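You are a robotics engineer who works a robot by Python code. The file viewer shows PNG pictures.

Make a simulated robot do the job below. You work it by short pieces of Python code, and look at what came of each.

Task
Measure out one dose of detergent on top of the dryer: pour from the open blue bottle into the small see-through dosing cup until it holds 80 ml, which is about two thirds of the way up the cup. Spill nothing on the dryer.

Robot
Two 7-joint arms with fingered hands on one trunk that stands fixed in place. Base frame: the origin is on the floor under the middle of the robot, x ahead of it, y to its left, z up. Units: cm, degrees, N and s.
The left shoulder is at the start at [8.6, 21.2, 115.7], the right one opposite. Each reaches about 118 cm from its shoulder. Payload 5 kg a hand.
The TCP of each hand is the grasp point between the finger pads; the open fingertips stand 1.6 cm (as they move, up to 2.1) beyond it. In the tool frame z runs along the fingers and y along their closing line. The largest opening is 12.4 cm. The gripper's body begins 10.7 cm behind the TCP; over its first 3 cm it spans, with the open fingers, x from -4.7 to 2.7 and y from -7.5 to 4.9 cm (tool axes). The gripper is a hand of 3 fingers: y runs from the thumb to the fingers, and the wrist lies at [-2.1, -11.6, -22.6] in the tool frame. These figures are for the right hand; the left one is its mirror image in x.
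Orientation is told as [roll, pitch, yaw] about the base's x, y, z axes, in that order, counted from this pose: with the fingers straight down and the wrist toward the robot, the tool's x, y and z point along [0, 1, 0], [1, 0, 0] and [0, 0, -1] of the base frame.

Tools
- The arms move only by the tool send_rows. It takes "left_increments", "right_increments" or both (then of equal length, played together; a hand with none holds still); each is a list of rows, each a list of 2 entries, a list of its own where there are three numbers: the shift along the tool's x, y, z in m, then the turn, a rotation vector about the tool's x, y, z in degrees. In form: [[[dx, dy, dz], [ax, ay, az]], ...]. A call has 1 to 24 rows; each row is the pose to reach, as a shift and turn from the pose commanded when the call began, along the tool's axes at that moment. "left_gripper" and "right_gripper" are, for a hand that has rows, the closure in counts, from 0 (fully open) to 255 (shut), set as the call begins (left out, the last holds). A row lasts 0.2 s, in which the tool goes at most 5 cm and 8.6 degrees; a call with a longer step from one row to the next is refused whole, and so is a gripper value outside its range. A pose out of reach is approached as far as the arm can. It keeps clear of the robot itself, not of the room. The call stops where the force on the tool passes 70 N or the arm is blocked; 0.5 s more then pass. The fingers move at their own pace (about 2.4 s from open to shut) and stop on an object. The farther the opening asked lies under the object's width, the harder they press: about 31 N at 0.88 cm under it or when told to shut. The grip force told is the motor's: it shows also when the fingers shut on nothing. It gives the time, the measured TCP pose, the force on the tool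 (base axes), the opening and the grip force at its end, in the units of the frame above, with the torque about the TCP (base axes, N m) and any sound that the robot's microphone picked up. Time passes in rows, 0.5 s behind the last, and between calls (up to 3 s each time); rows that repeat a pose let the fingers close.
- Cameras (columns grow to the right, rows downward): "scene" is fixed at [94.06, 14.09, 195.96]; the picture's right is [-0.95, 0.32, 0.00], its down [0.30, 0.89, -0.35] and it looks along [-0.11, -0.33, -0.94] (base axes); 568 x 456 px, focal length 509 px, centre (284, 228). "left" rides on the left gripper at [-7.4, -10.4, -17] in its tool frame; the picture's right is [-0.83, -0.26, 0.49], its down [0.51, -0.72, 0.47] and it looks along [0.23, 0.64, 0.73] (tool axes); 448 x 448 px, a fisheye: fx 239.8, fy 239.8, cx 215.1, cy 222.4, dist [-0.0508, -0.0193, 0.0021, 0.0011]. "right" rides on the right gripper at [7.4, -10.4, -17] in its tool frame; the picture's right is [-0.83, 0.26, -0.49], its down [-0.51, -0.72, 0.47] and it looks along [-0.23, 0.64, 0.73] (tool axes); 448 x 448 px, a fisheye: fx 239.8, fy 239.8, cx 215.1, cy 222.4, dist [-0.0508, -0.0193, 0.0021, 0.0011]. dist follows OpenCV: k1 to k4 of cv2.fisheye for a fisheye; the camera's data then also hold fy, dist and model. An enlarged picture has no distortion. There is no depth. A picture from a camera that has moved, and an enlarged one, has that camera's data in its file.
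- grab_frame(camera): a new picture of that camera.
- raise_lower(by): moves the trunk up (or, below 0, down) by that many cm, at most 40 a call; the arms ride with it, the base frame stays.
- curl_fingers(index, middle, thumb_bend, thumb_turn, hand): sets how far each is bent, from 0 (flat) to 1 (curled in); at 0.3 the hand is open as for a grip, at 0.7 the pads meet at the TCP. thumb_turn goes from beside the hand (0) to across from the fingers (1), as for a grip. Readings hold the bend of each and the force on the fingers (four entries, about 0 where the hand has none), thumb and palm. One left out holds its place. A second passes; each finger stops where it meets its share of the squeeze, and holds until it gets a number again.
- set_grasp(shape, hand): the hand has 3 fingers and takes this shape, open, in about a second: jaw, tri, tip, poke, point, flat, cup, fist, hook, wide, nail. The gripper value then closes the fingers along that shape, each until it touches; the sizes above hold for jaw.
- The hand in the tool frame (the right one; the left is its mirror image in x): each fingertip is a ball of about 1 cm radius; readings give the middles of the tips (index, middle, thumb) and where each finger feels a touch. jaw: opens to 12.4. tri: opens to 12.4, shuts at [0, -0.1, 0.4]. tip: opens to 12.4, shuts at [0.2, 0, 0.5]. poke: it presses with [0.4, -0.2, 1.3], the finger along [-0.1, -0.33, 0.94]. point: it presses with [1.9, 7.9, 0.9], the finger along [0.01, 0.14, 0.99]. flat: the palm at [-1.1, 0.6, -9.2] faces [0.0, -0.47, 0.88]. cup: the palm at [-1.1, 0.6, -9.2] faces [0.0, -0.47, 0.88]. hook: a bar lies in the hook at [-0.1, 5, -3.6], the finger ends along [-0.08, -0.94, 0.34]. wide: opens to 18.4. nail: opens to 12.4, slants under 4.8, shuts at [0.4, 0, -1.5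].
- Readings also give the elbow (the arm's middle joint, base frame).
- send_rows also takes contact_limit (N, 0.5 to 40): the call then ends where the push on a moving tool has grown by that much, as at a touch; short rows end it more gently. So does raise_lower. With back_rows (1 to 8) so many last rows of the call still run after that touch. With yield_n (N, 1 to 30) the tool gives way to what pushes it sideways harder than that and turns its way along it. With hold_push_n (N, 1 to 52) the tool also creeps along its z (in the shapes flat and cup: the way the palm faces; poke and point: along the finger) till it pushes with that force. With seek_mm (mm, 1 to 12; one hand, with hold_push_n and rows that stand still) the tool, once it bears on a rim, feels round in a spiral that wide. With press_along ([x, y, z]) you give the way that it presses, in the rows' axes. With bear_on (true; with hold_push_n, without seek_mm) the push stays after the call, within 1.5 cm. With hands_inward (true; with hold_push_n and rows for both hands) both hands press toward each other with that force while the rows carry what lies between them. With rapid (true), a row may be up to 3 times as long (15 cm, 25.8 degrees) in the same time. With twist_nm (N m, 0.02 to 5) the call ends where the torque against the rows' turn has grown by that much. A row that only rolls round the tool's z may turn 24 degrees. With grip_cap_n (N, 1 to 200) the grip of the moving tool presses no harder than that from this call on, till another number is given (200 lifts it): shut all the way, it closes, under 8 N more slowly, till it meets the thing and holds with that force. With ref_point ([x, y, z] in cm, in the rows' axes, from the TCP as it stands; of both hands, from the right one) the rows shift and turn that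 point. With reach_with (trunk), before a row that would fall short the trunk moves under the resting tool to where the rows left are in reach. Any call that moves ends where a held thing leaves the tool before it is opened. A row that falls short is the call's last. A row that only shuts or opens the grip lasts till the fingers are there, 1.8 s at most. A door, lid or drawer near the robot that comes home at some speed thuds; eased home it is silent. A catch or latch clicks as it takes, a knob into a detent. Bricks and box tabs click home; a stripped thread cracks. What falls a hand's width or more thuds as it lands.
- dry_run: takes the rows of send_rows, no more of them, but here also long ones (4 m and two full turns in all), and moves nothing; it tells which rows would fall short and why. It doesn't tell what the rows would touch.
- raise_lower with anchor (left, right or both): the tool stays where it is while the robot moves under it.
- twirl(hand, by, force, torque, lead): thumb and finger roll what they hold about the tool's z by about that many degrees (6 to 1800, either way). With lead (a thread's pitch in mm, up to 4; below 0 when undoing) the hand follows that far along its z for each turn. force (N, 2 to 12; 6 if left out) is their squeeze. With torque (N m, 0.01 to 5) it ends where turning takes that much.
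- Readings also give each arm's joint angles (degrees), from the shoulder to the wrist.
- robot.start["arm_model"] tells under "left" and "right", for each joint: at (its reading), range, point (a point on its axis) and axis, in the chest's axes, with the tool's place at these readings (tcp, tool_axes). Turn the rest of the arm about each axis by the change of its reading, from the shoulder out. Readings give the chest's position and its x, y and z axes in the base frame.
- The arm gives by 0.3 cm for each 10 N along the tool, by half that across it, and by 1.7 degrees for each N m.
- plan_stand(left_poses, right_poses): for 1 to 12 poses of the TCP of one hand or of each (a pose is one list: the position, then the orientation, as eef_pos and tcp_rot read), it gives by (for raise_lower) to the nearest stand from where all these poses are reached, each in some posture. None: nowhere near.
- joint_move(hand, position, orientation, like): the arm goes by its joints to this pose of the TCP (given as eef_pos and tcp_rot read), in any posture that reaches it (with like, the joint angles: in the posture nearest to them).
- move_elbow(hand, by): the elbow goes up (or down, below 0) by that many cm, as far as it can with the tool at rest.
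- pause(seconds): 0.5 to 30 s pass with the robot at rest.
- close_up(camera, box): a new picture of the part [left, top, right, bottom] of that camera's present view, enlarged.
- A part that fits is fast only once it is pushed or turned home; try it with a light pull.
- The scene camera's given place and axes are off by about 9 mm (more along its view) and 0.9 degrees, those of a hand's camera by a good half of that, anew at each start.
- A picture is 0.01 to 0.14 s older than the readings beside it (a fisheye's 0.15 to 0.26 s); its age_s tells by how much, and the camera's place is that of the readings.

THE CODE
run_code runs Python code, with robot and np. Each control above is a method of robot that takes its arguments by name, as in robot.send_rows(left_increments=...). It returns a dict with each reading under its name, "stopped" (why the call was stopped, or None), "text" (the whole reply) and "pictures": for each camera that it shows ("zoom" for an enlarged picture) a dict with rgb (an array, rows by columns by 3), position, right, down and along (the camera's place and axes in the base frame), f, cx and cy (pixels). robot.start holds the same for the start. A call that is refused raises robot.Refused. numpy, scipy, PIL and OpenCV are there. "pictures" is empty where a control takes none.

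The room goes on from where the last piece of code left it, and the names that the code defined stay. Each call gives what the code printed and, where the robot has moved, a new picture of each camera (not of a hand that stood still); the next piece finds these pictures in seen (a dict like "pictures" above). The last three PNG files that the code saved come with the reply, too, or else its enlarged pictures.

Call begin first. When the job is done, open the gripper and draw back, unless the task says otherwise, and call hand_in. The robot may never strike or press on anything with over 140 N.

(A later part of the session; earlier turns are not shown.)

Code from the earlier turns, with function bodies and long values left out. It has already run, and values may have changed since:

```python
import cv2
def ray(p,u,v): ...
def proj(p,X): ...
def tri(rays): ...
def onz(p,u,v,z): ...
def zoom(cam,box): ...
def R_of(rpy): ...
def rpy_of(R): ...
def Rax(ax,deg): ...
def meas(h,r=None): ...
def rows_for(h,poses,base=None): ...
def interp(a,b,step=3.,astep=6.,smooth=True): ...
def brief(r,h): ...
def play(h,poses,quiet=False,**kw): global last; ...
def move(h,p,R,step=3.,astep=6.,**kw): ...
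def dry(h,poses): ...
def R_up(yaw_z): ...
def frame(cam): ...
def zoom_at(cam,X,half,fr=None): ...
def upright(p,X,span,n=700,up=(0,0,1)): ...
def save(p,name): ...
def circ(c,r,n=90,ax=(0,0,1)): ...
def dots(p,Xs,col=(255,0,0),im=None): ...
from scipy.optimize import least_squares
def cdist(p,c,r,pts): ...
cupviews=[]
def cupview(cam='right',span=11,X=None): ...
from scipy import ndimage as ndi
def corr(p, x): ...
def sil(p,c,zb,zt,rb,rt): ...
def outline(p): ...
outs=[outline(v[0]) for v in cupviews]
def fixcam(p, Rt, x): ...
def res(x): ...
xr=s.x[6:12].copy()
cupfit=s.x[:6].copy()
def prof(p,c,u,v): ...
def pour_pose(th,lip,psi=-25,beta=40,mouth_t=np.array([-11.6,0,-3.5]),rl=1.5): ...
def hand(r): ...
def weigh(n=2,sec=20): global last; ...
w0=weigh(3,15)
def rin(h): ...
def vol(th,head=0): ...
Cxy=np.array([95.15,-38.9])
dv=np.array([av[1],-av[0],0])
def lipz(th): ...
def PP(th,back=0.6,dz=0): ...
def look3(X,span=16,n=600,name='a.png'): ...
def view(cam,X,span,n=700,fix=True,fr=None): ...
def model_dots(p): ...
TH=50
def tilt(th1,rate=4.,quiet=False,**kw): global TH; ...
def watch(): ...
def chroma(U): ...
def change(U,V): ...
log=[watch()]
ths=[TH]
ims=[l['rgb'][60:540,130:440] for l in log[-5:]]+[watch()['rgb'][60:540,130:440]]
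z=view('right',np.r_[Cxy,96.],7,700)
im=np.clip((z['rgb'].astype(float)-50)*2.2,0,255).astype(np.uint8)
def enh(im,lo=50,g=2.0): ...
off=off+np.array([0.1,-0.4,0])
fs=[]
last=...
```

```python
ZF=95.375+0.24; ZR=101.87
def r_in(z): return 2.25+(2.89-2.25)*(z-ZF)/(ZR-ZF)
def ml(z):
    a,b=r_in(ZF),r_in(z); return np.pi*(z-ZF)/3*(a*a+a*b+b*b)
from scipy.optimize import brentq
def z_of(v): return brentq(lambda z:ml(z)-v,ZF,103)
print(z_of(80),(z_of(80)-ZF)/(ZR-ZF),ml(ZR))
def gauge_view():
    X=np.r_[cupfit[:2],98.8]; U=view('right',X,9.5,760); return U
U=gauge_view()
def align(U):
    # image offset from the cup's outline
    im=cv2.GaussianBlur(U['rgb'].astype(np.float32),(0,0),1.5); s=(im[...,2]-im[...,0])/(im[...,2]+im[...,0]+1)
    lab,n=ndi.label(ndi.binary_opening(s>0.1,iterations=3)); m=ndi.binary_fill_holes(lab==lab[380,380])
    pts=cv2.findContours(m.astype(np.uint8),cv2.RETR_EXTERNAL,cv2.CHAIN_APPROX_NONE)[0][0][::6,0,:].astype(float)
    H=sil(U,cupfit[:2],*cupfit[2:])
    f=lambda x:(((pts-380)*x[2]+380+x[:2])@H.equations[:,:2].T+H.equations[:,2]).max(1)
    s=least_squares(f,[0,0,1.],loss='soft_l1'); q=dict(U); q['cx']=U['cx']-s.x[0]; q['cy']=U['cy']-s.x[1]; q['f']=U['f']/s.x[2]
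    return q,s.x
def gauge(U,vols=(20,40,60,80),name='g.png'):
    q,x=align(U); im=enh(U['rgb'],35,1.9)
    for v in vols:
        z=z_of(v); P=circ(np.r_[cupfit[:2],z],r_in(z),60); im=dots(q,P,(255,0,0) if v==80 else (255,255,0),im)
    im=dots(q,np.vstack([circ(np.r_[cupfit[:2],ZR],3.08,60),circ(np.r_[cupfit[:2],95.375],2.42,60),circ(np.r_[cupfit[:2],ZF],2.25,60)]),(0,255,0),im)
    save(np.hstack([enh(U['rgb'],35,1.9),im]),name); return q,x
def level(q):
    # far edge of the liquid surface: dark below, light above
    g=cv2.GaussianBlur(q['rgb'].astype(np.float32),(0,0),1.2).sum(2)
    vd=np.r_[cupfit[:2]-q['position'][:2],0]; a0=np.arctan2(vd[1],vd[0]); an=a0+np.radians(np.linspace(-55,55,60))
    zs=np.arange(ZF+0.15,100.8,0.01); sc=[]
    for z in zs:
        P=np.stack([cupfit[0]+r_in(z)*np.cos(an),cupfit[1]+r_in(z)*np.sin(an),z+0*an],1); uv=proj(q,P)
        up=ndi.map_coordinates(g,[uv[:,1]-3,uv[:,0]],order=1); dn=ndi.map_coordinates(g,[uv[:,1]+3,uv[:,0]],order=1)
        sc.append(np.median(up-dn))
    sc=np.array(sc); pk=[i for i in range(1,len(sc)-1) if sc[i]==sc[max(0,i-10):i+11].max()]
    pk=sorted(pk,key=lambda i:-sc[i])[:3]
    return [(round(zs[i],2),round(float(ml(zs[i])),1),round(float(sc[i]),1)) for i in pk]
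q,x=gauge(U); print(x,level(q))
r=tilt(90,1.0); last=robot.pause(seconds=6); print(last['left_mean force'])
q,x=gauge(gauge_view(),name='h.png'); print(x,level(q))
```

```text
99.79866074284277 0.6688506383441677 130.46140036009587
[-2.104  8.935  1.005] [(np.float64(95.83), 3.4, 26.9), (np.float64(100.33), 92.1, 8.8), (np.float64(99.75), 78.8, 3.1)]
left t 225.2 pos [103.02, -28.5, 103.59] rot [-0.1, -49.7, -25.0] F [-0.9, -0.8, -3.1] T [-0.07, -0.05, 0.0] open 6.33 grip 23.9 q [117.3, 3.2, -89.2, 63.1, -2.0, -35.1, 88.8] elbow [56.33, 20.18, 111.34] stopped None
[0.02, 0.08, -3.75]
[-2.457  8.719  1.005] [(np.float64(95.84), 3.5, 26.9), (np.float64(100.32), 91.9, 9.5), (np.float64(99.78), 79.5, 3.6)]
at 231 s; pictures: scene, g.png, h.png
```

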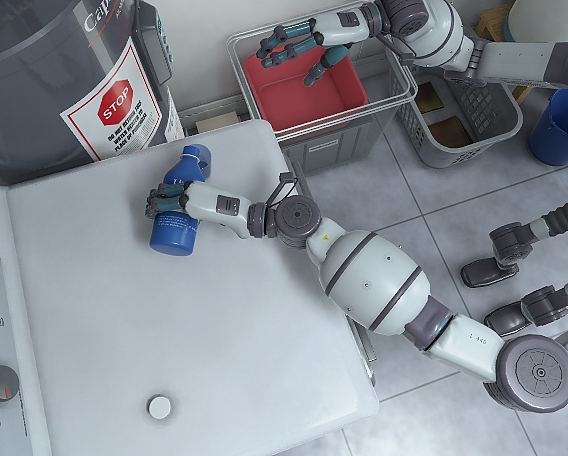

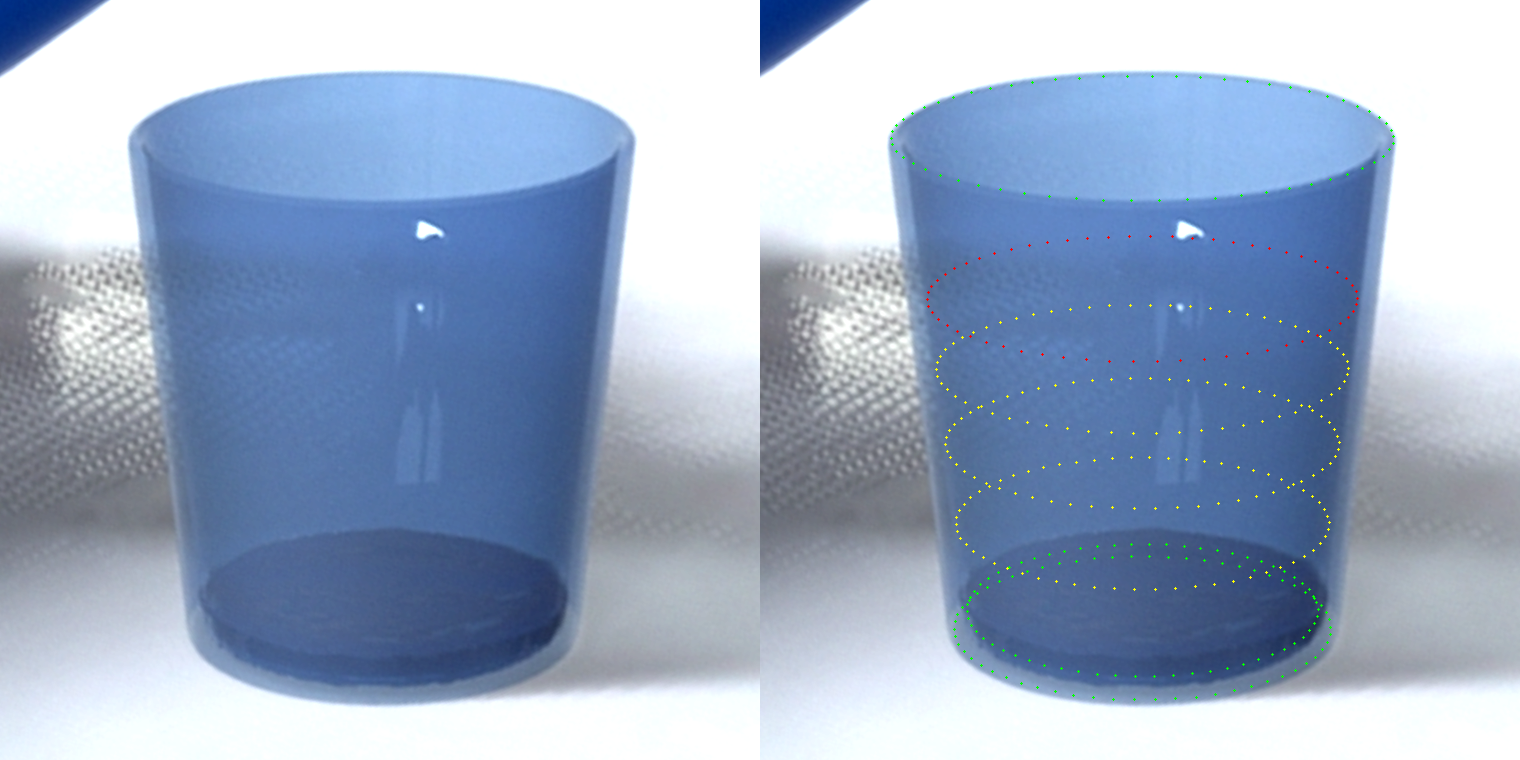

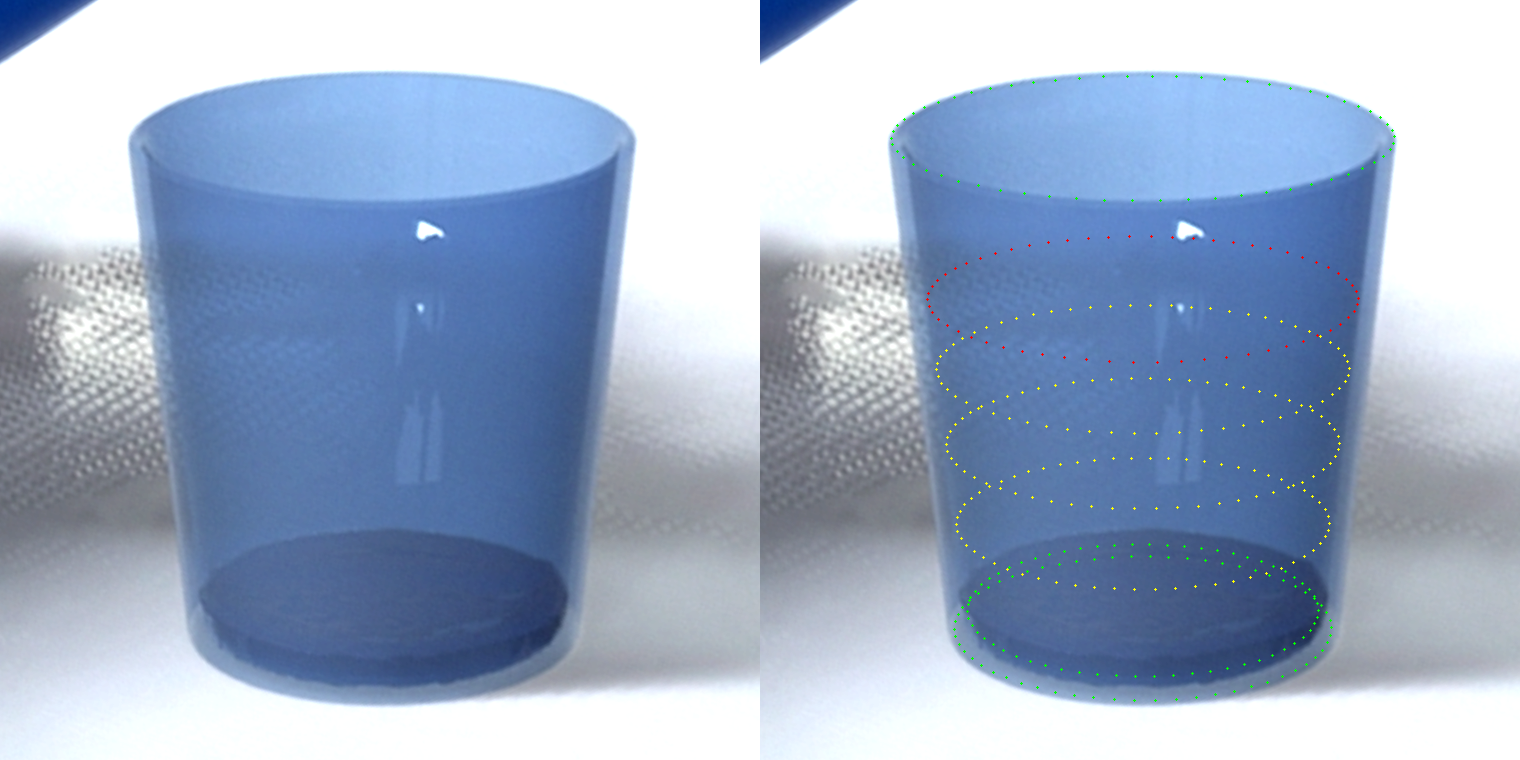

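```python
cupfit[2:]=[95.35,101.89,2.51,3.10]
ZF=95.53; ZR=101.87
def r_in(z): return 2.33+(2.91-2.33)*(z-ZF)/(ZR-ZF)
print(z_of(80),(z_of(80)-ZF)/(ZR-ZF),ml(ZR))
Ug=gauge_view(); qg,xg=align(Ug); print(xg)
def level(q,zmax=100.15):
    g=cv2.GaussianBlur(q['rgb'].astype(np.float32),(0,0),1.2).sum(2)
    vd=np.r_[cupfit[:2]-q['position'][:2],0]; a0=np.arctan2(vd[1],vd[0]); an=a0+np.radians(np.linspace(-55,55,60))
    zs=np.arange(ZF+0.15,zmax,0.01); sc=[]
    for z in zs:
        P=np.stack([cupfit[0]+r_in(z)*np.cos(an),cupfit[1]+r_in(z)*np.sin(an),z+0*an],1); uv=proj(q,P)
        up=ndi.map_coordinates(g,[uv[:,1]-4,uv[:,0]],order=1); dn=ndi.map_coordinates(g,[uv[:,1]+4,uv[:,0]],order=1)
        sc.append(np.mean(np.clip(up-dn,-40,40)))
    sc=np.array(sc); pk=[i for i in range(len(sc)) if sc[i]==sc[max(0,i-10):i+11].max()]
    pk=sorted(pk,key=lambda i:-sc[i])[:2]
    return [(round(float(zs[i]),2),round(float(ml(zs[i])),1),round(float(sc[i]),1)) for i in pk]
def quick():
    U=watch(); q=dict(U); k=U['f']/Ug['f']; q['cx']=U['cx']-xg[0]*k; q['cy']=U['cy']-xg[1]*k
    return U,level(q)
print(level(qg),quick()[1])
fs=[]
for th in np.arange(90.5,93.1,0.5):
    r=tilt(th,1.0,quiet=True); U,l=quick(); fs.append(U); print(th,r['clock'],l)
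    if l[0][1]>35: break
    last=robot.pause(seconds=1.5); U,l=quick(); fs.append(U); print(th,last['clock'],l,last['left_mean force'])
    if l[0][1]>30: break
if l[0][1]>30: tilt(TH-2.5,4)
last=robot.pause(seconds=2); U,l=quick(); print(l); fs.append(U)
t=[enh(l['rgb'][60:540,130:440],40,1.6) for l in fs[-12:]]
while len(t)<12: t.append(t[0]*0)
save(np.vstack([np.hstack(t[:6]),np.hstack(t[6:])]),'d.png')
```

```text
99.55202213501155 0.6343883493709072 137.28140164676606
[-2.354 11.392  1.011]
[(95.74, 3.6, 30.9), (99.74, 84.3, 6.8)] [(95.76, 4.0, 30.1), (100.14, 93.7, 15.0)]
90.5 232.0 [(95.76, 4.0, 30.2), (100.14, 93.7, 15.0)]
90.5 233.5 [(95.77, 4.1, 30.0), (100.14, 93.7, 15.0)] [0.27, -0.15, -3.71]
91.0 234.4 [(95.77, 4.1, 31.1), (100.14, 93.7, 15.5)]
91.0 235.9 [(95.76, 4.0, 31.9), (100.14, 93.7, 15.2)] [-0.01, -0.02, -3.67]
91.5 236.5 [(95.76, 4.0, 31.5), (100.14, 93.7, 15.3)]
91.5 238.0 [(95.76, 4.0, 30.4), (100.14, 93.7, 15.1)] [-0.15, -0.17, -3.98]
92.0 239.0 [(95.68, 2.6, 30.9), (100.14, 93.7, 21.3)]
92.0 240.5 [(95.77, 4.1, 31.2), (100.14, 93.7, 15.8)] [0.0, -0.17, -3.76]
92.5 241.5 [(95.78, 4.3, 30.6), (100.14, 93.7, 13.8)]
92.5 243.0 [(95.76, 4.0, 30.6), (100.14, 93.7, 15.5)] [-0.03, 0.01, -3.96]
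93.0 244.0 [(95.77, 4.1, 31.5), (100.14, 93.7, 15.1)]
93.0 245.5 [(95.77, 4.1, 31.0), (100.14, 93.7, 15.3)] [-0.23, -0.1, -3.82]
[(95.76, 4.0, 30.1), (100.14, 93.7, 15.3)]
at 248 s; pictures: scene, left, d.png
```

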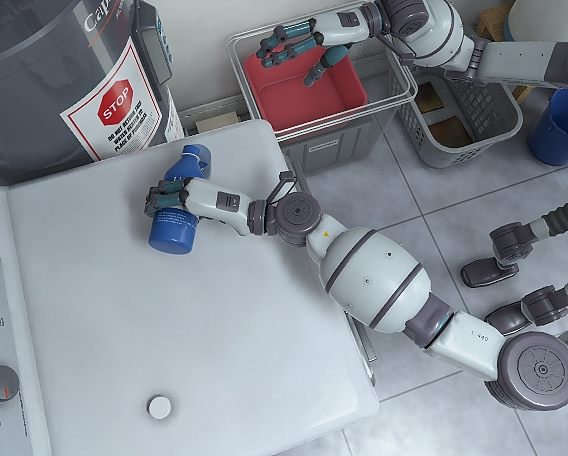

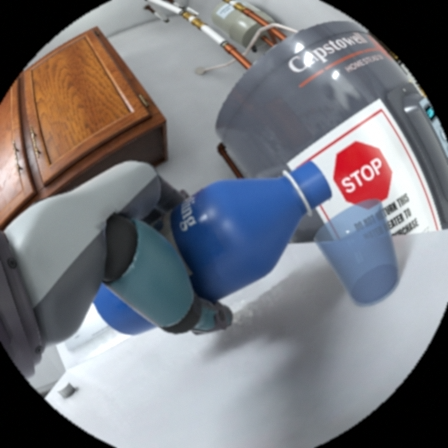

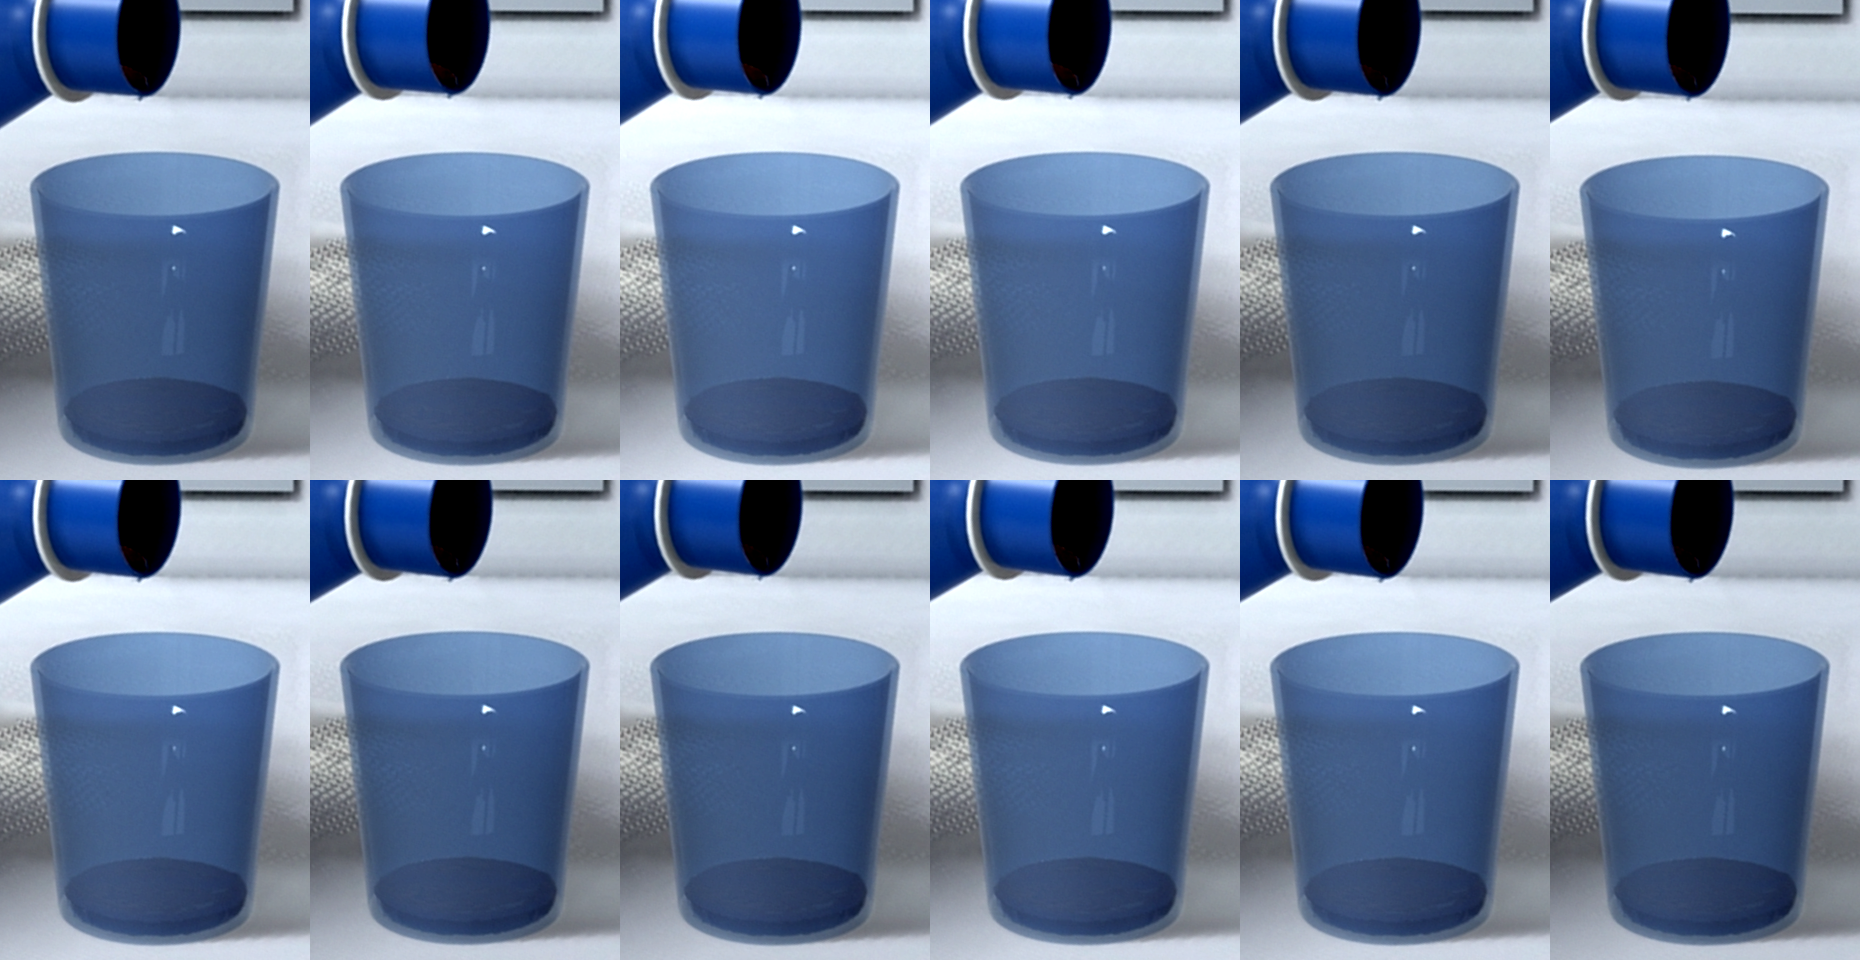

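```python
z=view('right',np.r_[Cxy,105.]-dv*0.3,5,600)
g=(255*(z['rgb']/255.)**0.5).astype(np.uint8); save(np.hstack([z['rgb'],g]),'e.png')
w=weigh(2,10); print(last['text'])
```

```text
weigh [-3.81 -3.71] [ 0.01 -0.03 -3.76]
clock: 267.5
left_eef_pos: [103.06, -28.56, 104.05]
left_tcp_rot: [4.3, -50.0, -28.3]
left_contact_force: [-0.5, 0.4, -3.6]
left_mean force: [0.02, -0.05, -3.71]
left_ft_torque: [-0.06, -0.08, 0.02]
left_opening: 6.33
left_grip_force: 23.5
left_shape: fingers
left_bend: [0.5, 0.54, 0.57, 1.0]
left_finger forces: [13.0, 9.0, 0.0, 0.0, 25.0, 0.0]
left_fingertips: [[-0.82, 3.94, 0.66], [1.72, 3.02, 1.0], [-0.03, -3.74, 0.49]]
left_touch: [[-1.11, 4.16, -3.2], [1.82, 3.88, -1.39], [-0.1, -3.69, -2.87]]
left_joint angles: [118.2, 2.9, -90.5, 63.0, -2.2, -35.4, 87.6]
left_elbow: [56.52, 19.96, 112.48]
right_eef_pos: [72.17, -47.72, 108.88]
right_tcp_rot: [-0.2, -50.0, 0.5]
right_contact_force: [0.1, 0.2, 0.6]
right_mean force: [-0.08, 0.03, -0.03]
right_ft_torque: [-0.01, -0.02, 0.0]
right_opening: 12.38
right_grip_force: 0.0
right_shape: jaw
right_bend: [0.3, 0.3, 0.3, 0.97]
right_finger forces: [0.0, 0.0, 0.0, 0.0, 0.0, 0.0]
right_fingertips: [[0.87, 7.11, 0.4], [-1.61, 7.17, 0.51], [0.05, -7.17, 0.25]]
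right_joint angles: [42.4, 41.2, 23.6, 125.8, 40.5, -54.6, 9.5]
right_elbow: [17.79, -53.99, 81.92]
trunk travel left (down, up): [-35.0, 21.3]
chest position: [6.94, -0.03, 116.92]
chest axes: [[0.843, 0.0001, -0.538], [0.0, 1.0, 0.0001], [0.538, -0.0001, 0.843]]
at 268 s; pictures: scene, e.png
```

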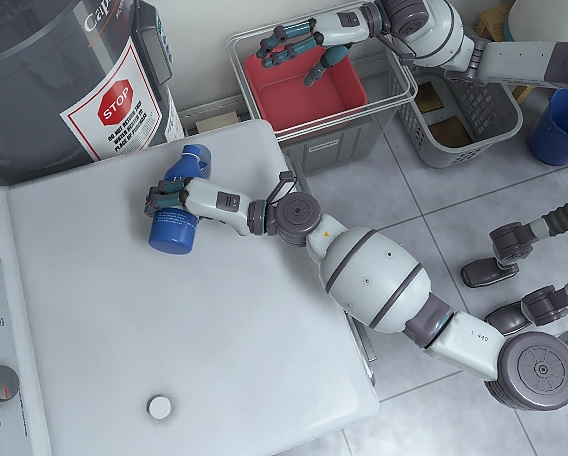

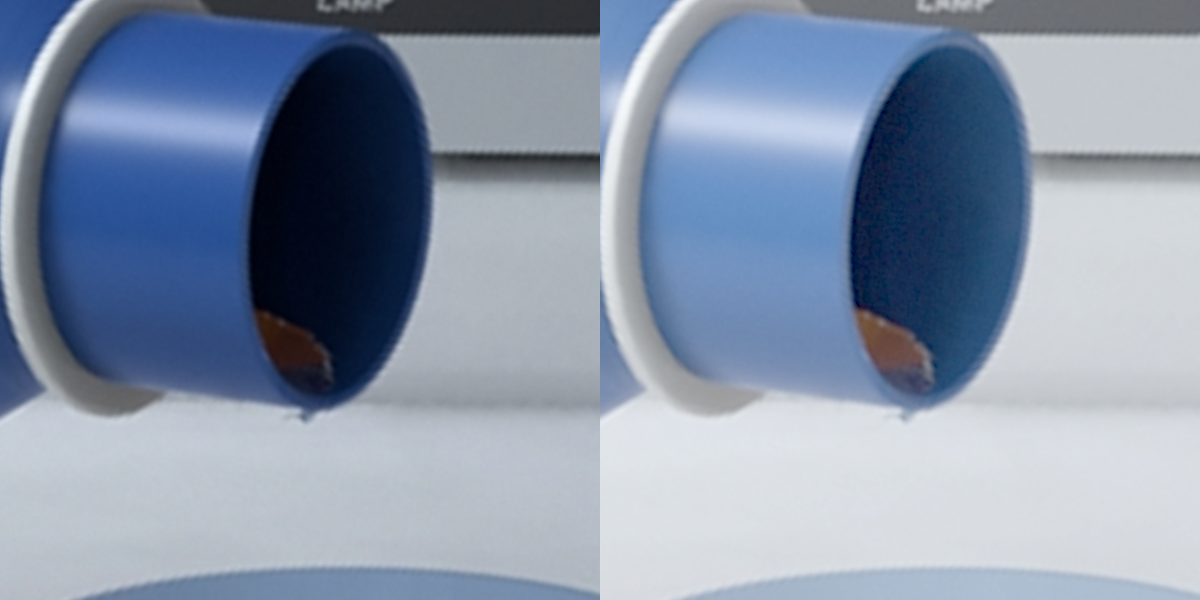

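```python
fs=[]
r=tilt(86,7); 
for i in range(5):
    U,l=quick(); fs.append(U); print(last['clock'],l); last=robot.pause(seconds=0.7)
def sheet(fs,name='d.png'):
    t=[enh(l['rgb'][40:540,130:440],30,1.5) for l in fs[-12:]]
    if len(t)<=6: save(np.hstack(t),name); return
    while len(t)<12: t.append(t[0]*0)
    save(np.vstack([np.hstack(t[:6]),np.hstack(t[6:])]),name)
sheet(fs)
```

```text
left t 269.0 pos [103.04, -28.77, 102.65] rot [-6.1, -49.6, -20.1] F [-0.5, -0.2, -4.1] T [-0.04, -0.06, 0.01] open 6.33 grip 23.4 q [115.1, 3.3, -87.1, 62.9, -3.7, -34.4, 91.4] elbow [56.23, 20.5, 109.72] stopped None
269.0 [(95.77, 4.1, 27.7), (100.14, 93.7, 14.0)]
269.7 [(95.77, 4.1, 31.3), (100.14, 93.7, 14.5)]
270.4 [(95.76, 4.0, 31.2), (100.14, 93.7, 14.7)]
271.1 [(95.77, 4.1, 30.0), (100.14, 93.7, 14.0)]
271.8 [(95.76, 4.0, 31.5), (100.14, 93.7, 15.3)]
at 272 s; pictures: scene, left, d.png
```

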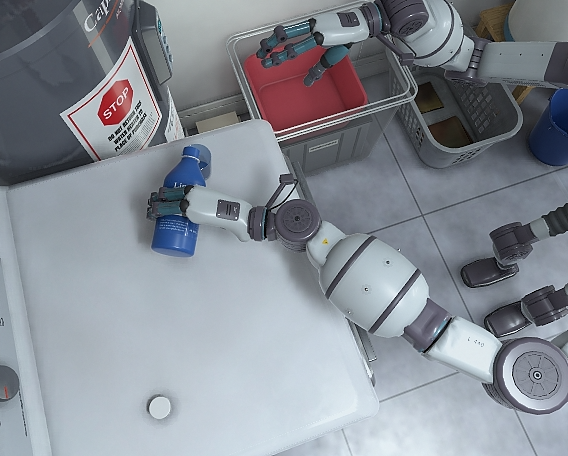

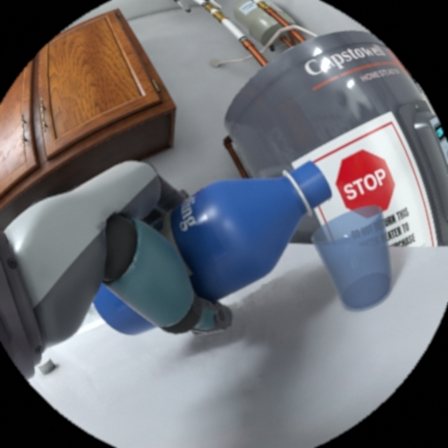

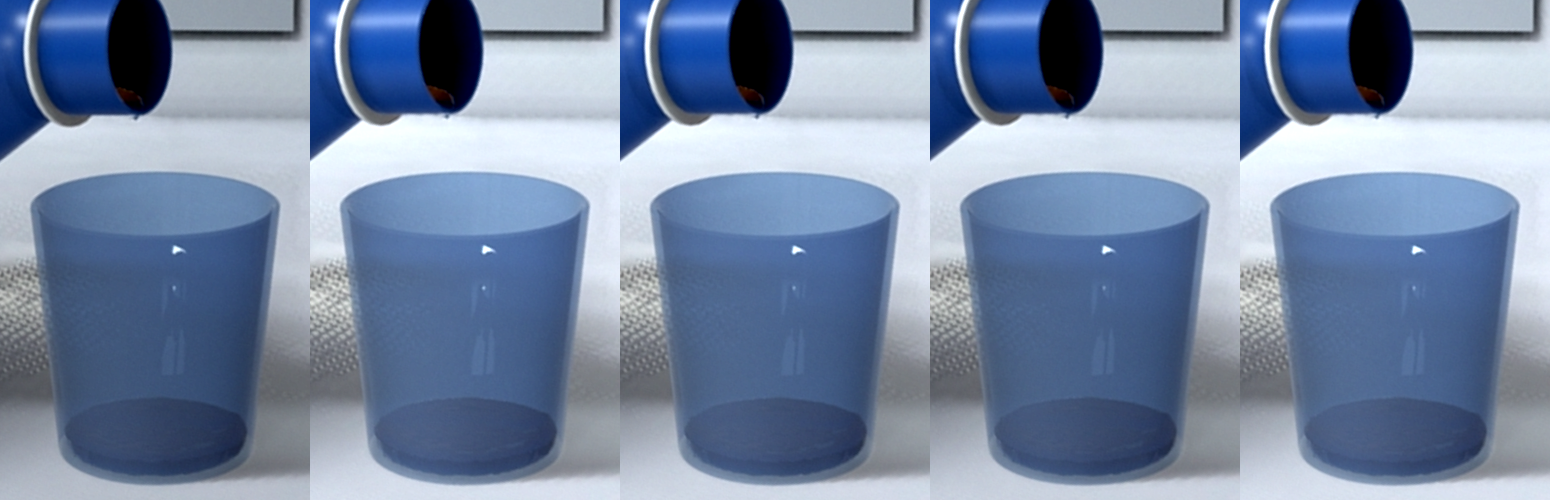

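```python
fs=[]; lg=[]
def rec():
    U,l=quick(); l=[x for x in l if x[0]<100.05] or l
    t=float(U['text'].split('at ')[-1].split(' s')[0]) if 0 else last['clock']
    fs.append(U); lg.append((t,TH,l[0][1],l[0][2])); print(lg[-1]); return l[0][1]
r=tilt(79,7,quiet=True); v=rec()
r=tilt(89.5,6,quiet=True); v=rec()
for i in range(14):
    rate=(lg[-1][2]-lg[-2][2])/max(0.3,lg[-1][0]-lg[-2][0])
    if v+rate*1.5>42: break
    r=tilt(min(TH+(0.4 if rate<5 else 0.0),92.5),2,quiet=True); v=rec()
r=tilt(81,10,quiet=True); rec()
last=robot.pause(seconds=1); rec()
last=robot.pause(seconds=2); rec()
sheet(fs[:6]+fs[6:][-6:])
```

```text
(273.8, 79, 4.0, 30.6)
(276.5, 89.5, 3.6, 30.4)
(277.4, 89.9, 4.1, 31.7)
(278.6, 90.30000000000001, 11.7, 32.5)
(279.2, 90.30000000000001, 13.9, 31.8)
(280.0, 90.70000000000002, 17.0, 30.7)
(281.0, 91.10000000000002, 20.3, 32.4)
(282.1, 91.50000000000003, 26.7, 34.9)
(282.7, 91.50000000000003, 30.8, 32.8)
(283.3, 91.50000000000003, 33.7, 35.6)
(284.3, 91.90000000000003, 40.5, 36.4)
(286.3, 81, 47.4, 37.1)
(287.6, 81, 48.0, 36.4)
(289.6, 81, 48.0, 37.8)
at 290 s; pictures: scene, left, d.png
```

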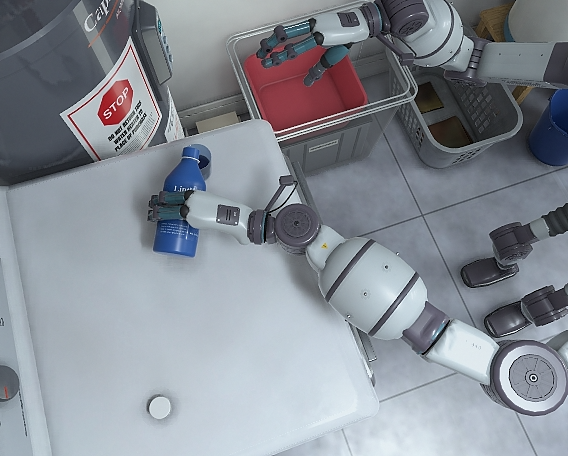

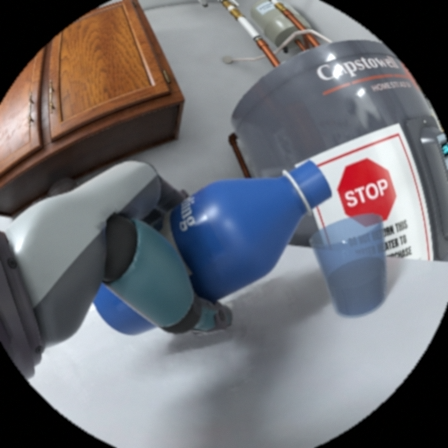

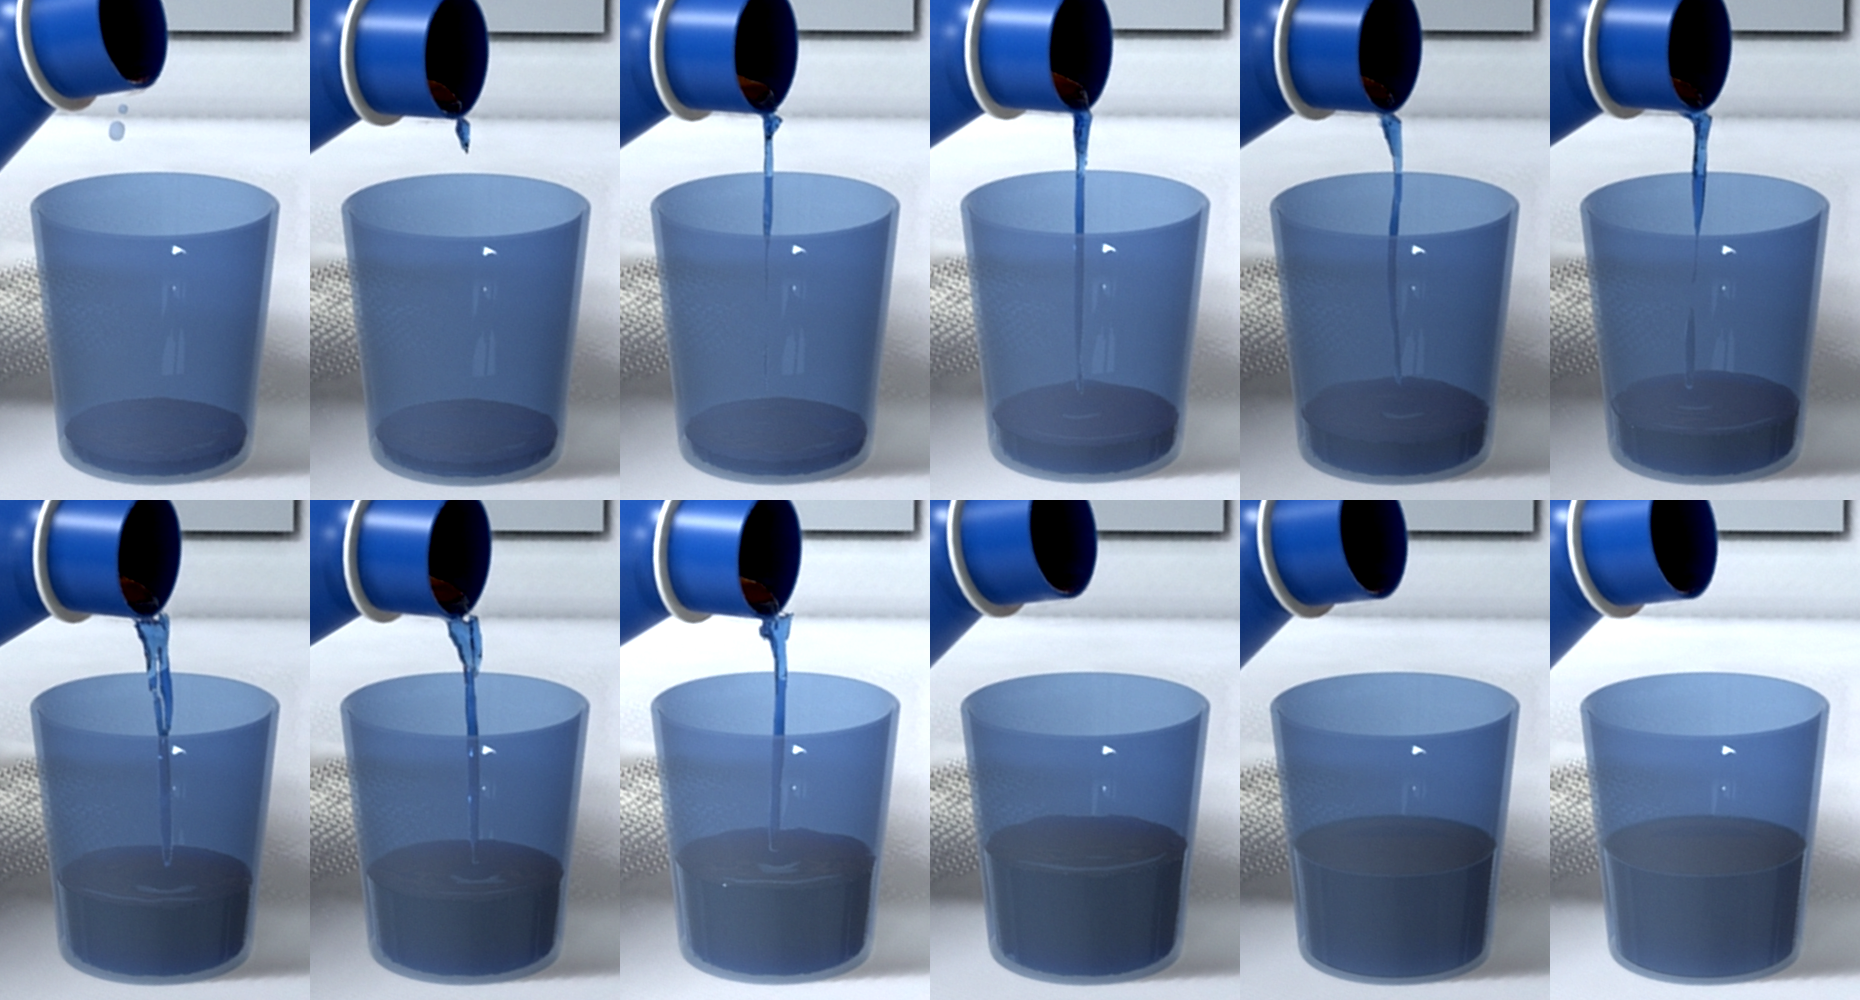

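```python
w1=weigh(4,20); print('poured g',(w1[2]-w0[2])/9.81*1000)
q,x=gauge(gauge_view(),name='h.png',vols=(48,80)); print(x,level(q))
save(view('right',np.array([96,-36,97.]),20),'b.png')
```

```text
weigh [-3.45 -3.44 -3.39 -3.37] [-0.025  0.003 -3.413]
poured g 40.1800883452259
[-2.408 11.926  1.011] [(98.08, 48.0, 35.8), (97.73, 40.9, 5.6)]
at 370 s; pictures: scene, h.png, b.png
```

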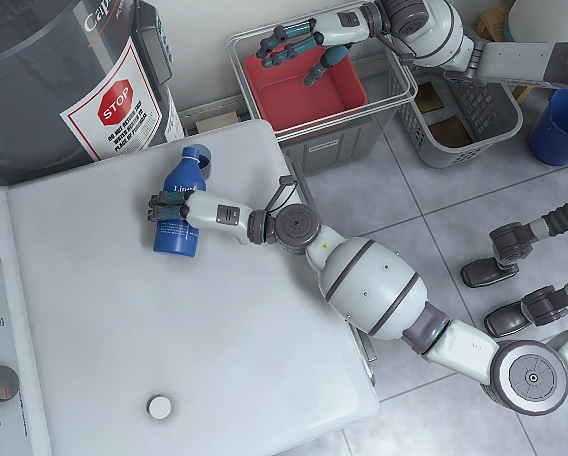

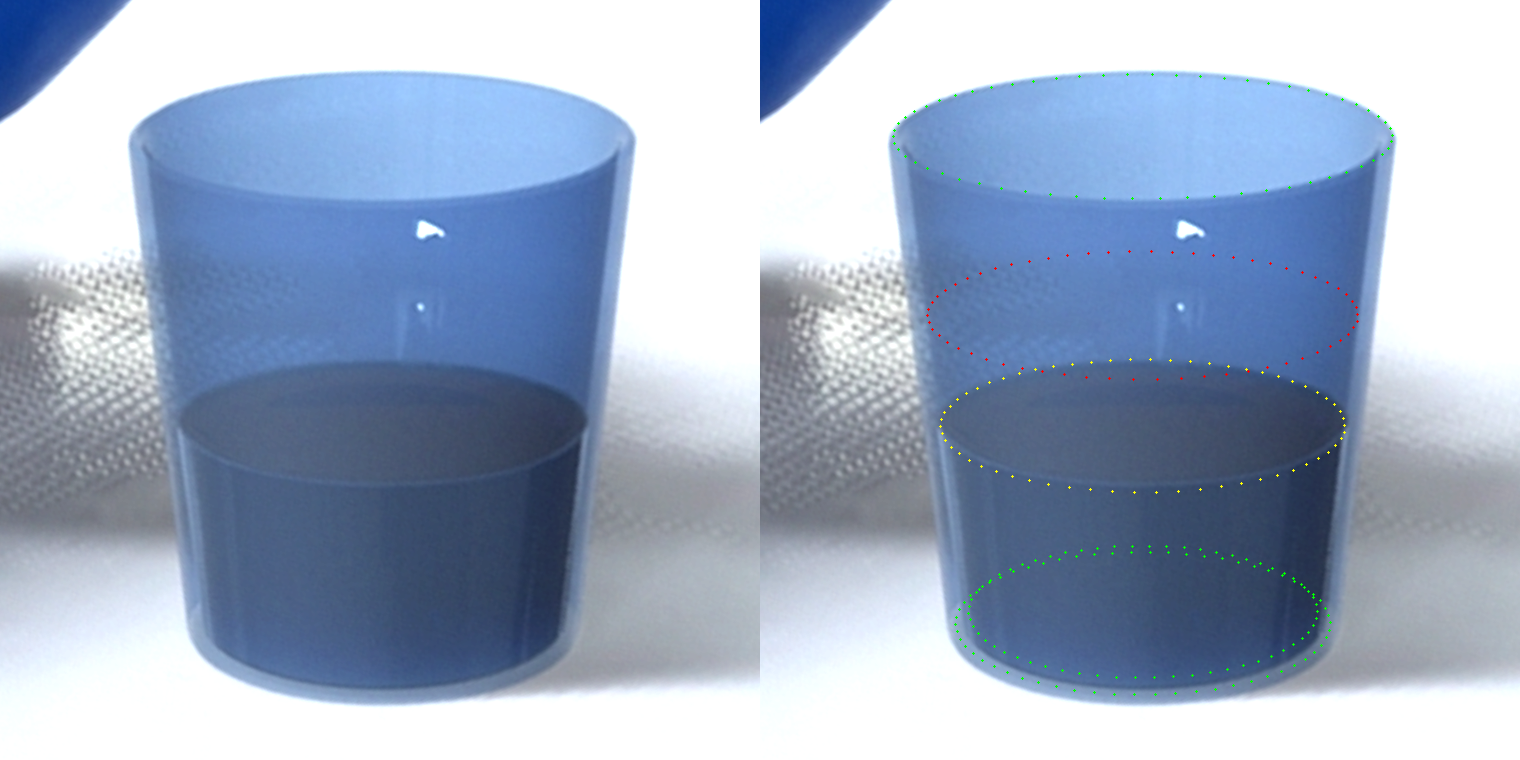

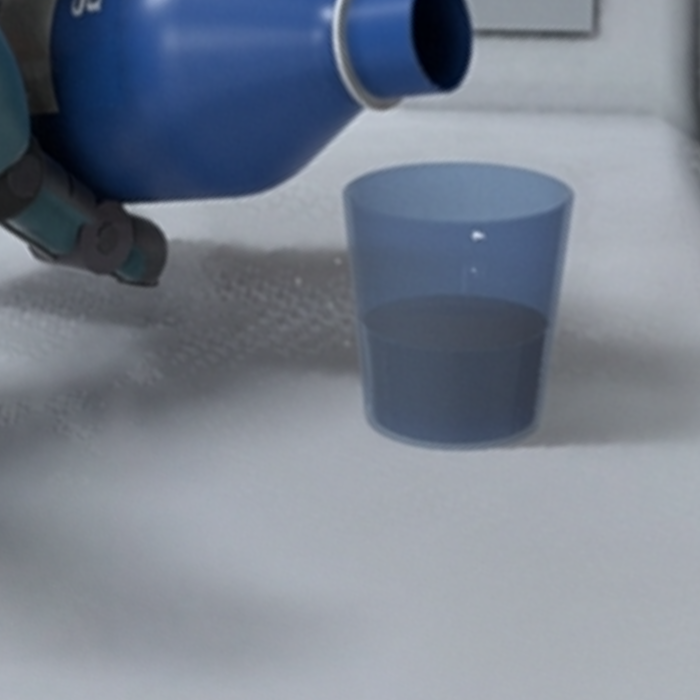

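```python
for i in range(8):
    last=robot.pause(seconds=25); print(last['clock'],last['left_mean force'],last['right_mean force'])
# finer outline: strongest brightness/colour edge along the model's normal
def edgepts(p,H,win=14,stepn=2):
    im=cv2.GaussianBlur(p['rgb'].astype(np.float32),(0,0),1.2); g=im[...,0]
    P=H.points[H.vertices]; P=np.vstack([P,P[:1]]); s=np.r_[0,np.cumsum(np.linalg.norm(np.diff(P,axis=0),axis=1))]
    t=np.arange(0,s[-1],10.); Q=np.stack([np.interp(t,s,P[:,0]),np.interp(t,s,P[:,1])],1)
    T=np.roll(Q,-1,0)-np.roll(Q,1,0); N=np.stack([T[:,1],-T[:,0]],1); N/=np.linalg.norm(N,axis=1,keepdims=True)
    if np.mean(np.sum(N*(Q-Q.mean(0)),1))<0: N=-N
    out=[]
    for q,n in zip(Q,N):
        k=np.arange(-5,win,0.25); v=ndi.map_coordinates(g,[q[1]+k*n[1],q[0]+k*n[0]],order=1); d=np.gradient(v)*4
        i=np.argmax(d)
        if d[i]>2.0 and 0<i<len(k)-1: out.append(q+k[i]*n)
    return np.array(out)
outs2=[]
xs=np.r_[95.161,-38.996,95.375,101.893,2.443,3.106,xr,np.zeros(10)]
for (p,(pt_,Rt_)),o in zip(cupviews,outs):
    outs2.append(edgepts(p,sil(fixcam(p,Rt_,xr),xs[:2],*xs[2:6])))
outs_old=outs; outs=outs2
s=least_squares(res,xs,loss='soft_l1',f_scale=0.4,jac='3-point'); print(s.x,np.median(np.abs(s.fun))*4)
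ims=[]
for v,o in zip(cupviews[:2],outs):
    im=v[0]['rgb'].copy()
    for u,w in o: cv2.circle(im,(int(round(u)),int(round(w))),1,(255,0,0),-1)
    ims.append(im)
save(np.hstack(ims),'a.png')
```

```text
394.6 [0.02, 0.02, -3.42] [0.01, 0.03, 0.01]
419.6 [0.01, -0.04, -3.38] [0.01, -0.01, 0.01]
444.6 [0.0, 0.0, -3.48] [0.02, -0.01, 0.05]
469.6 [0.01, 0.0, -3.48] [0.01, -0.03, 0.03]
494.6 [0.04, -0.01, -3.42] [0.02, -0.03, -0.01]
519.6 [0.03, -0.05, -3.45] [-0.05, 0.04, 0.01]
544.6 [-0.02, -0.02, -3.37] [-0.01, -0.02, 0.01]
569.6 [0.0, 0.0, -3.35] [0.02, -0.05, 0.0]
[ 95.156 -38.787  95.258 101.787   2.496   3.121  -0.493   1.229   0.334   1.35   -0.594  -0.402   2.422  -4.416   1.021  -2.151  -3.319  -0.017   0.909
  11.246  -4.072   4.656] 0.7112316559309306
at 570 s; pictures: scene, a.png
```

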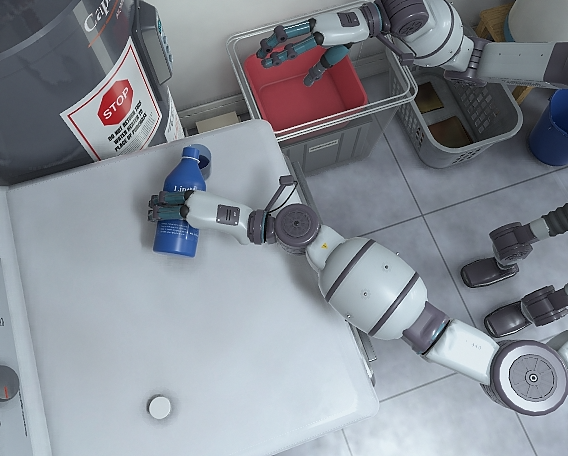

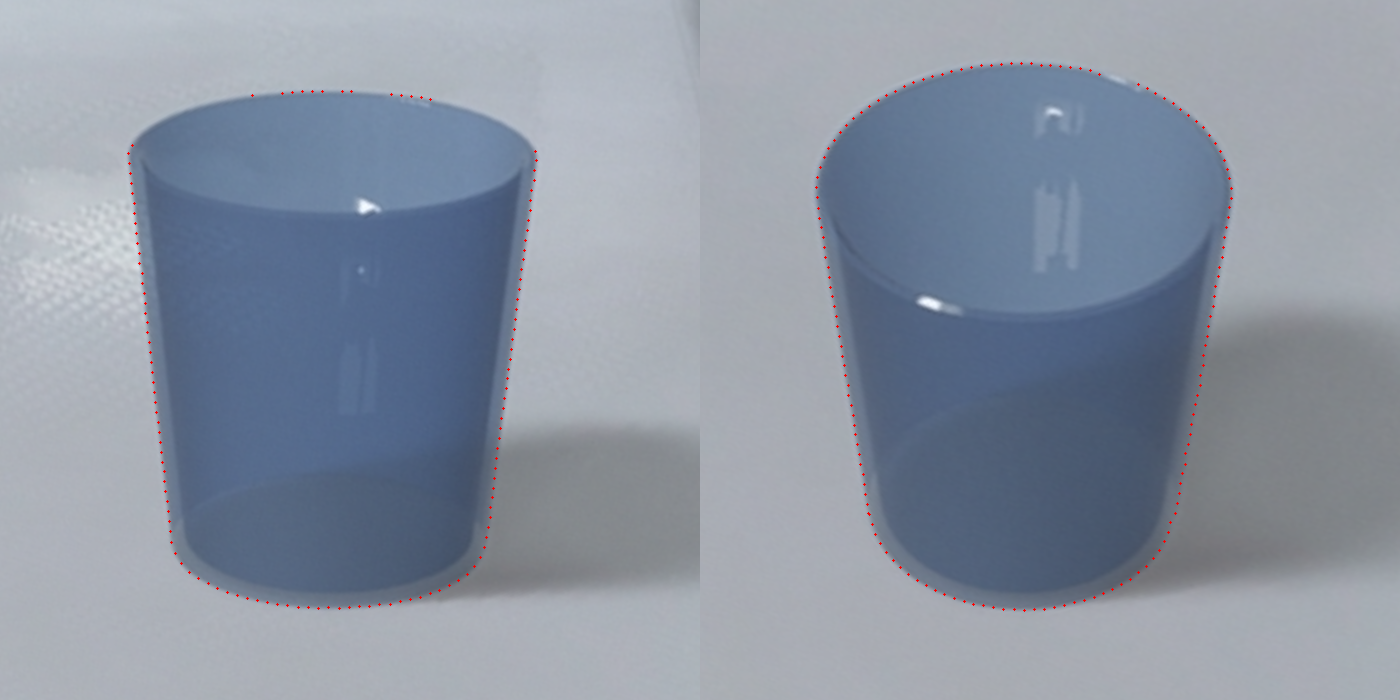

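```python
xr=s.x[6:12].copy(); cupfit=np.array([95.156,-38.79,95.27,101.78,2.5,3.11])
ZB=cupfit[2]; ZF=ZB+0.2; ZR=cupfit[3]
def r_in(z): return 2.32+(2.91-2.32)*(z-ZF)/(ZR-ZF)
def align(U):
    q=dict(U); x=np.array([0,0,1.])
    for it,win in enumerate((22,10,8)):
        H=sil(q,cupfit[:2],*cupfit[2:]); 
        im=cv2.GaussianBlur(U['rgb'].astype(np.float32),(0,0),1.2)
        pts=edgepts(q,H,win)
        H0=sil(U,cupfit[:2],*cupfit[2:]); c=U['cx']
        f=lambda x:(((pts-c)*x[2]+c+x[:2])@H0.equations[:,:2].T+H0.equations[:,2]).max(1)
        so=least_squares(f,x,loss='soft_l1',f_scale=0.5); x=so.x
        q=dict(U); q['cx']=c-x[0]/x[2]; q['cy']=c-x[1]/x[2]; q['f']=U['f']/x[2]
    return q,np.r_[x,np.median(np.abs(so.fun)),len(pts)]
def gauge(U,vols=(80,),name='g.png'):
    q,x=align(U); im=enh(U['rgb'],35,1.7)
    for v in vols:
        z=z_of(v); P=circ(np.r_[cupfit[:2],z],r_in(z),60); im=dots(q,P,(255,0,0) if v==80 else (255,255,0),im)
    im=dots(q,np.vstack([circ(np.r_[cupfit[:2],ZR],cupfit[5],60),circ(np.r_[cupfit[:2],ZB],cupfit[4],60),circ(np.r_[cupfit[:2],ZF],r_in(ZF),60)]),(0,255,0),im)
    save(np.hstack([enh(U['rgb'],35,1.7),im]),name); return q,x
Ug=gauge_view(); qg,xg=align(Ug); l=level(qg,100.0); print(xg,l)
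gauge(Ug,(l[0][1],80))
print(z_of(80),(z_of(80)-ZB)/(ZR-ZB),ml(ZR),ml(ZB+(ZR-ZB)*2/3))
```

```text
[  2.547   5.406   0.971   0.809 113.   ] [(98.09, 49.1, 35.2), (97.78, 42.8, 4.9)]
99.50823579040193 0.651034683625488 136.1322541779727 82.33467313420003
at 570 s; pictures: g.png
```

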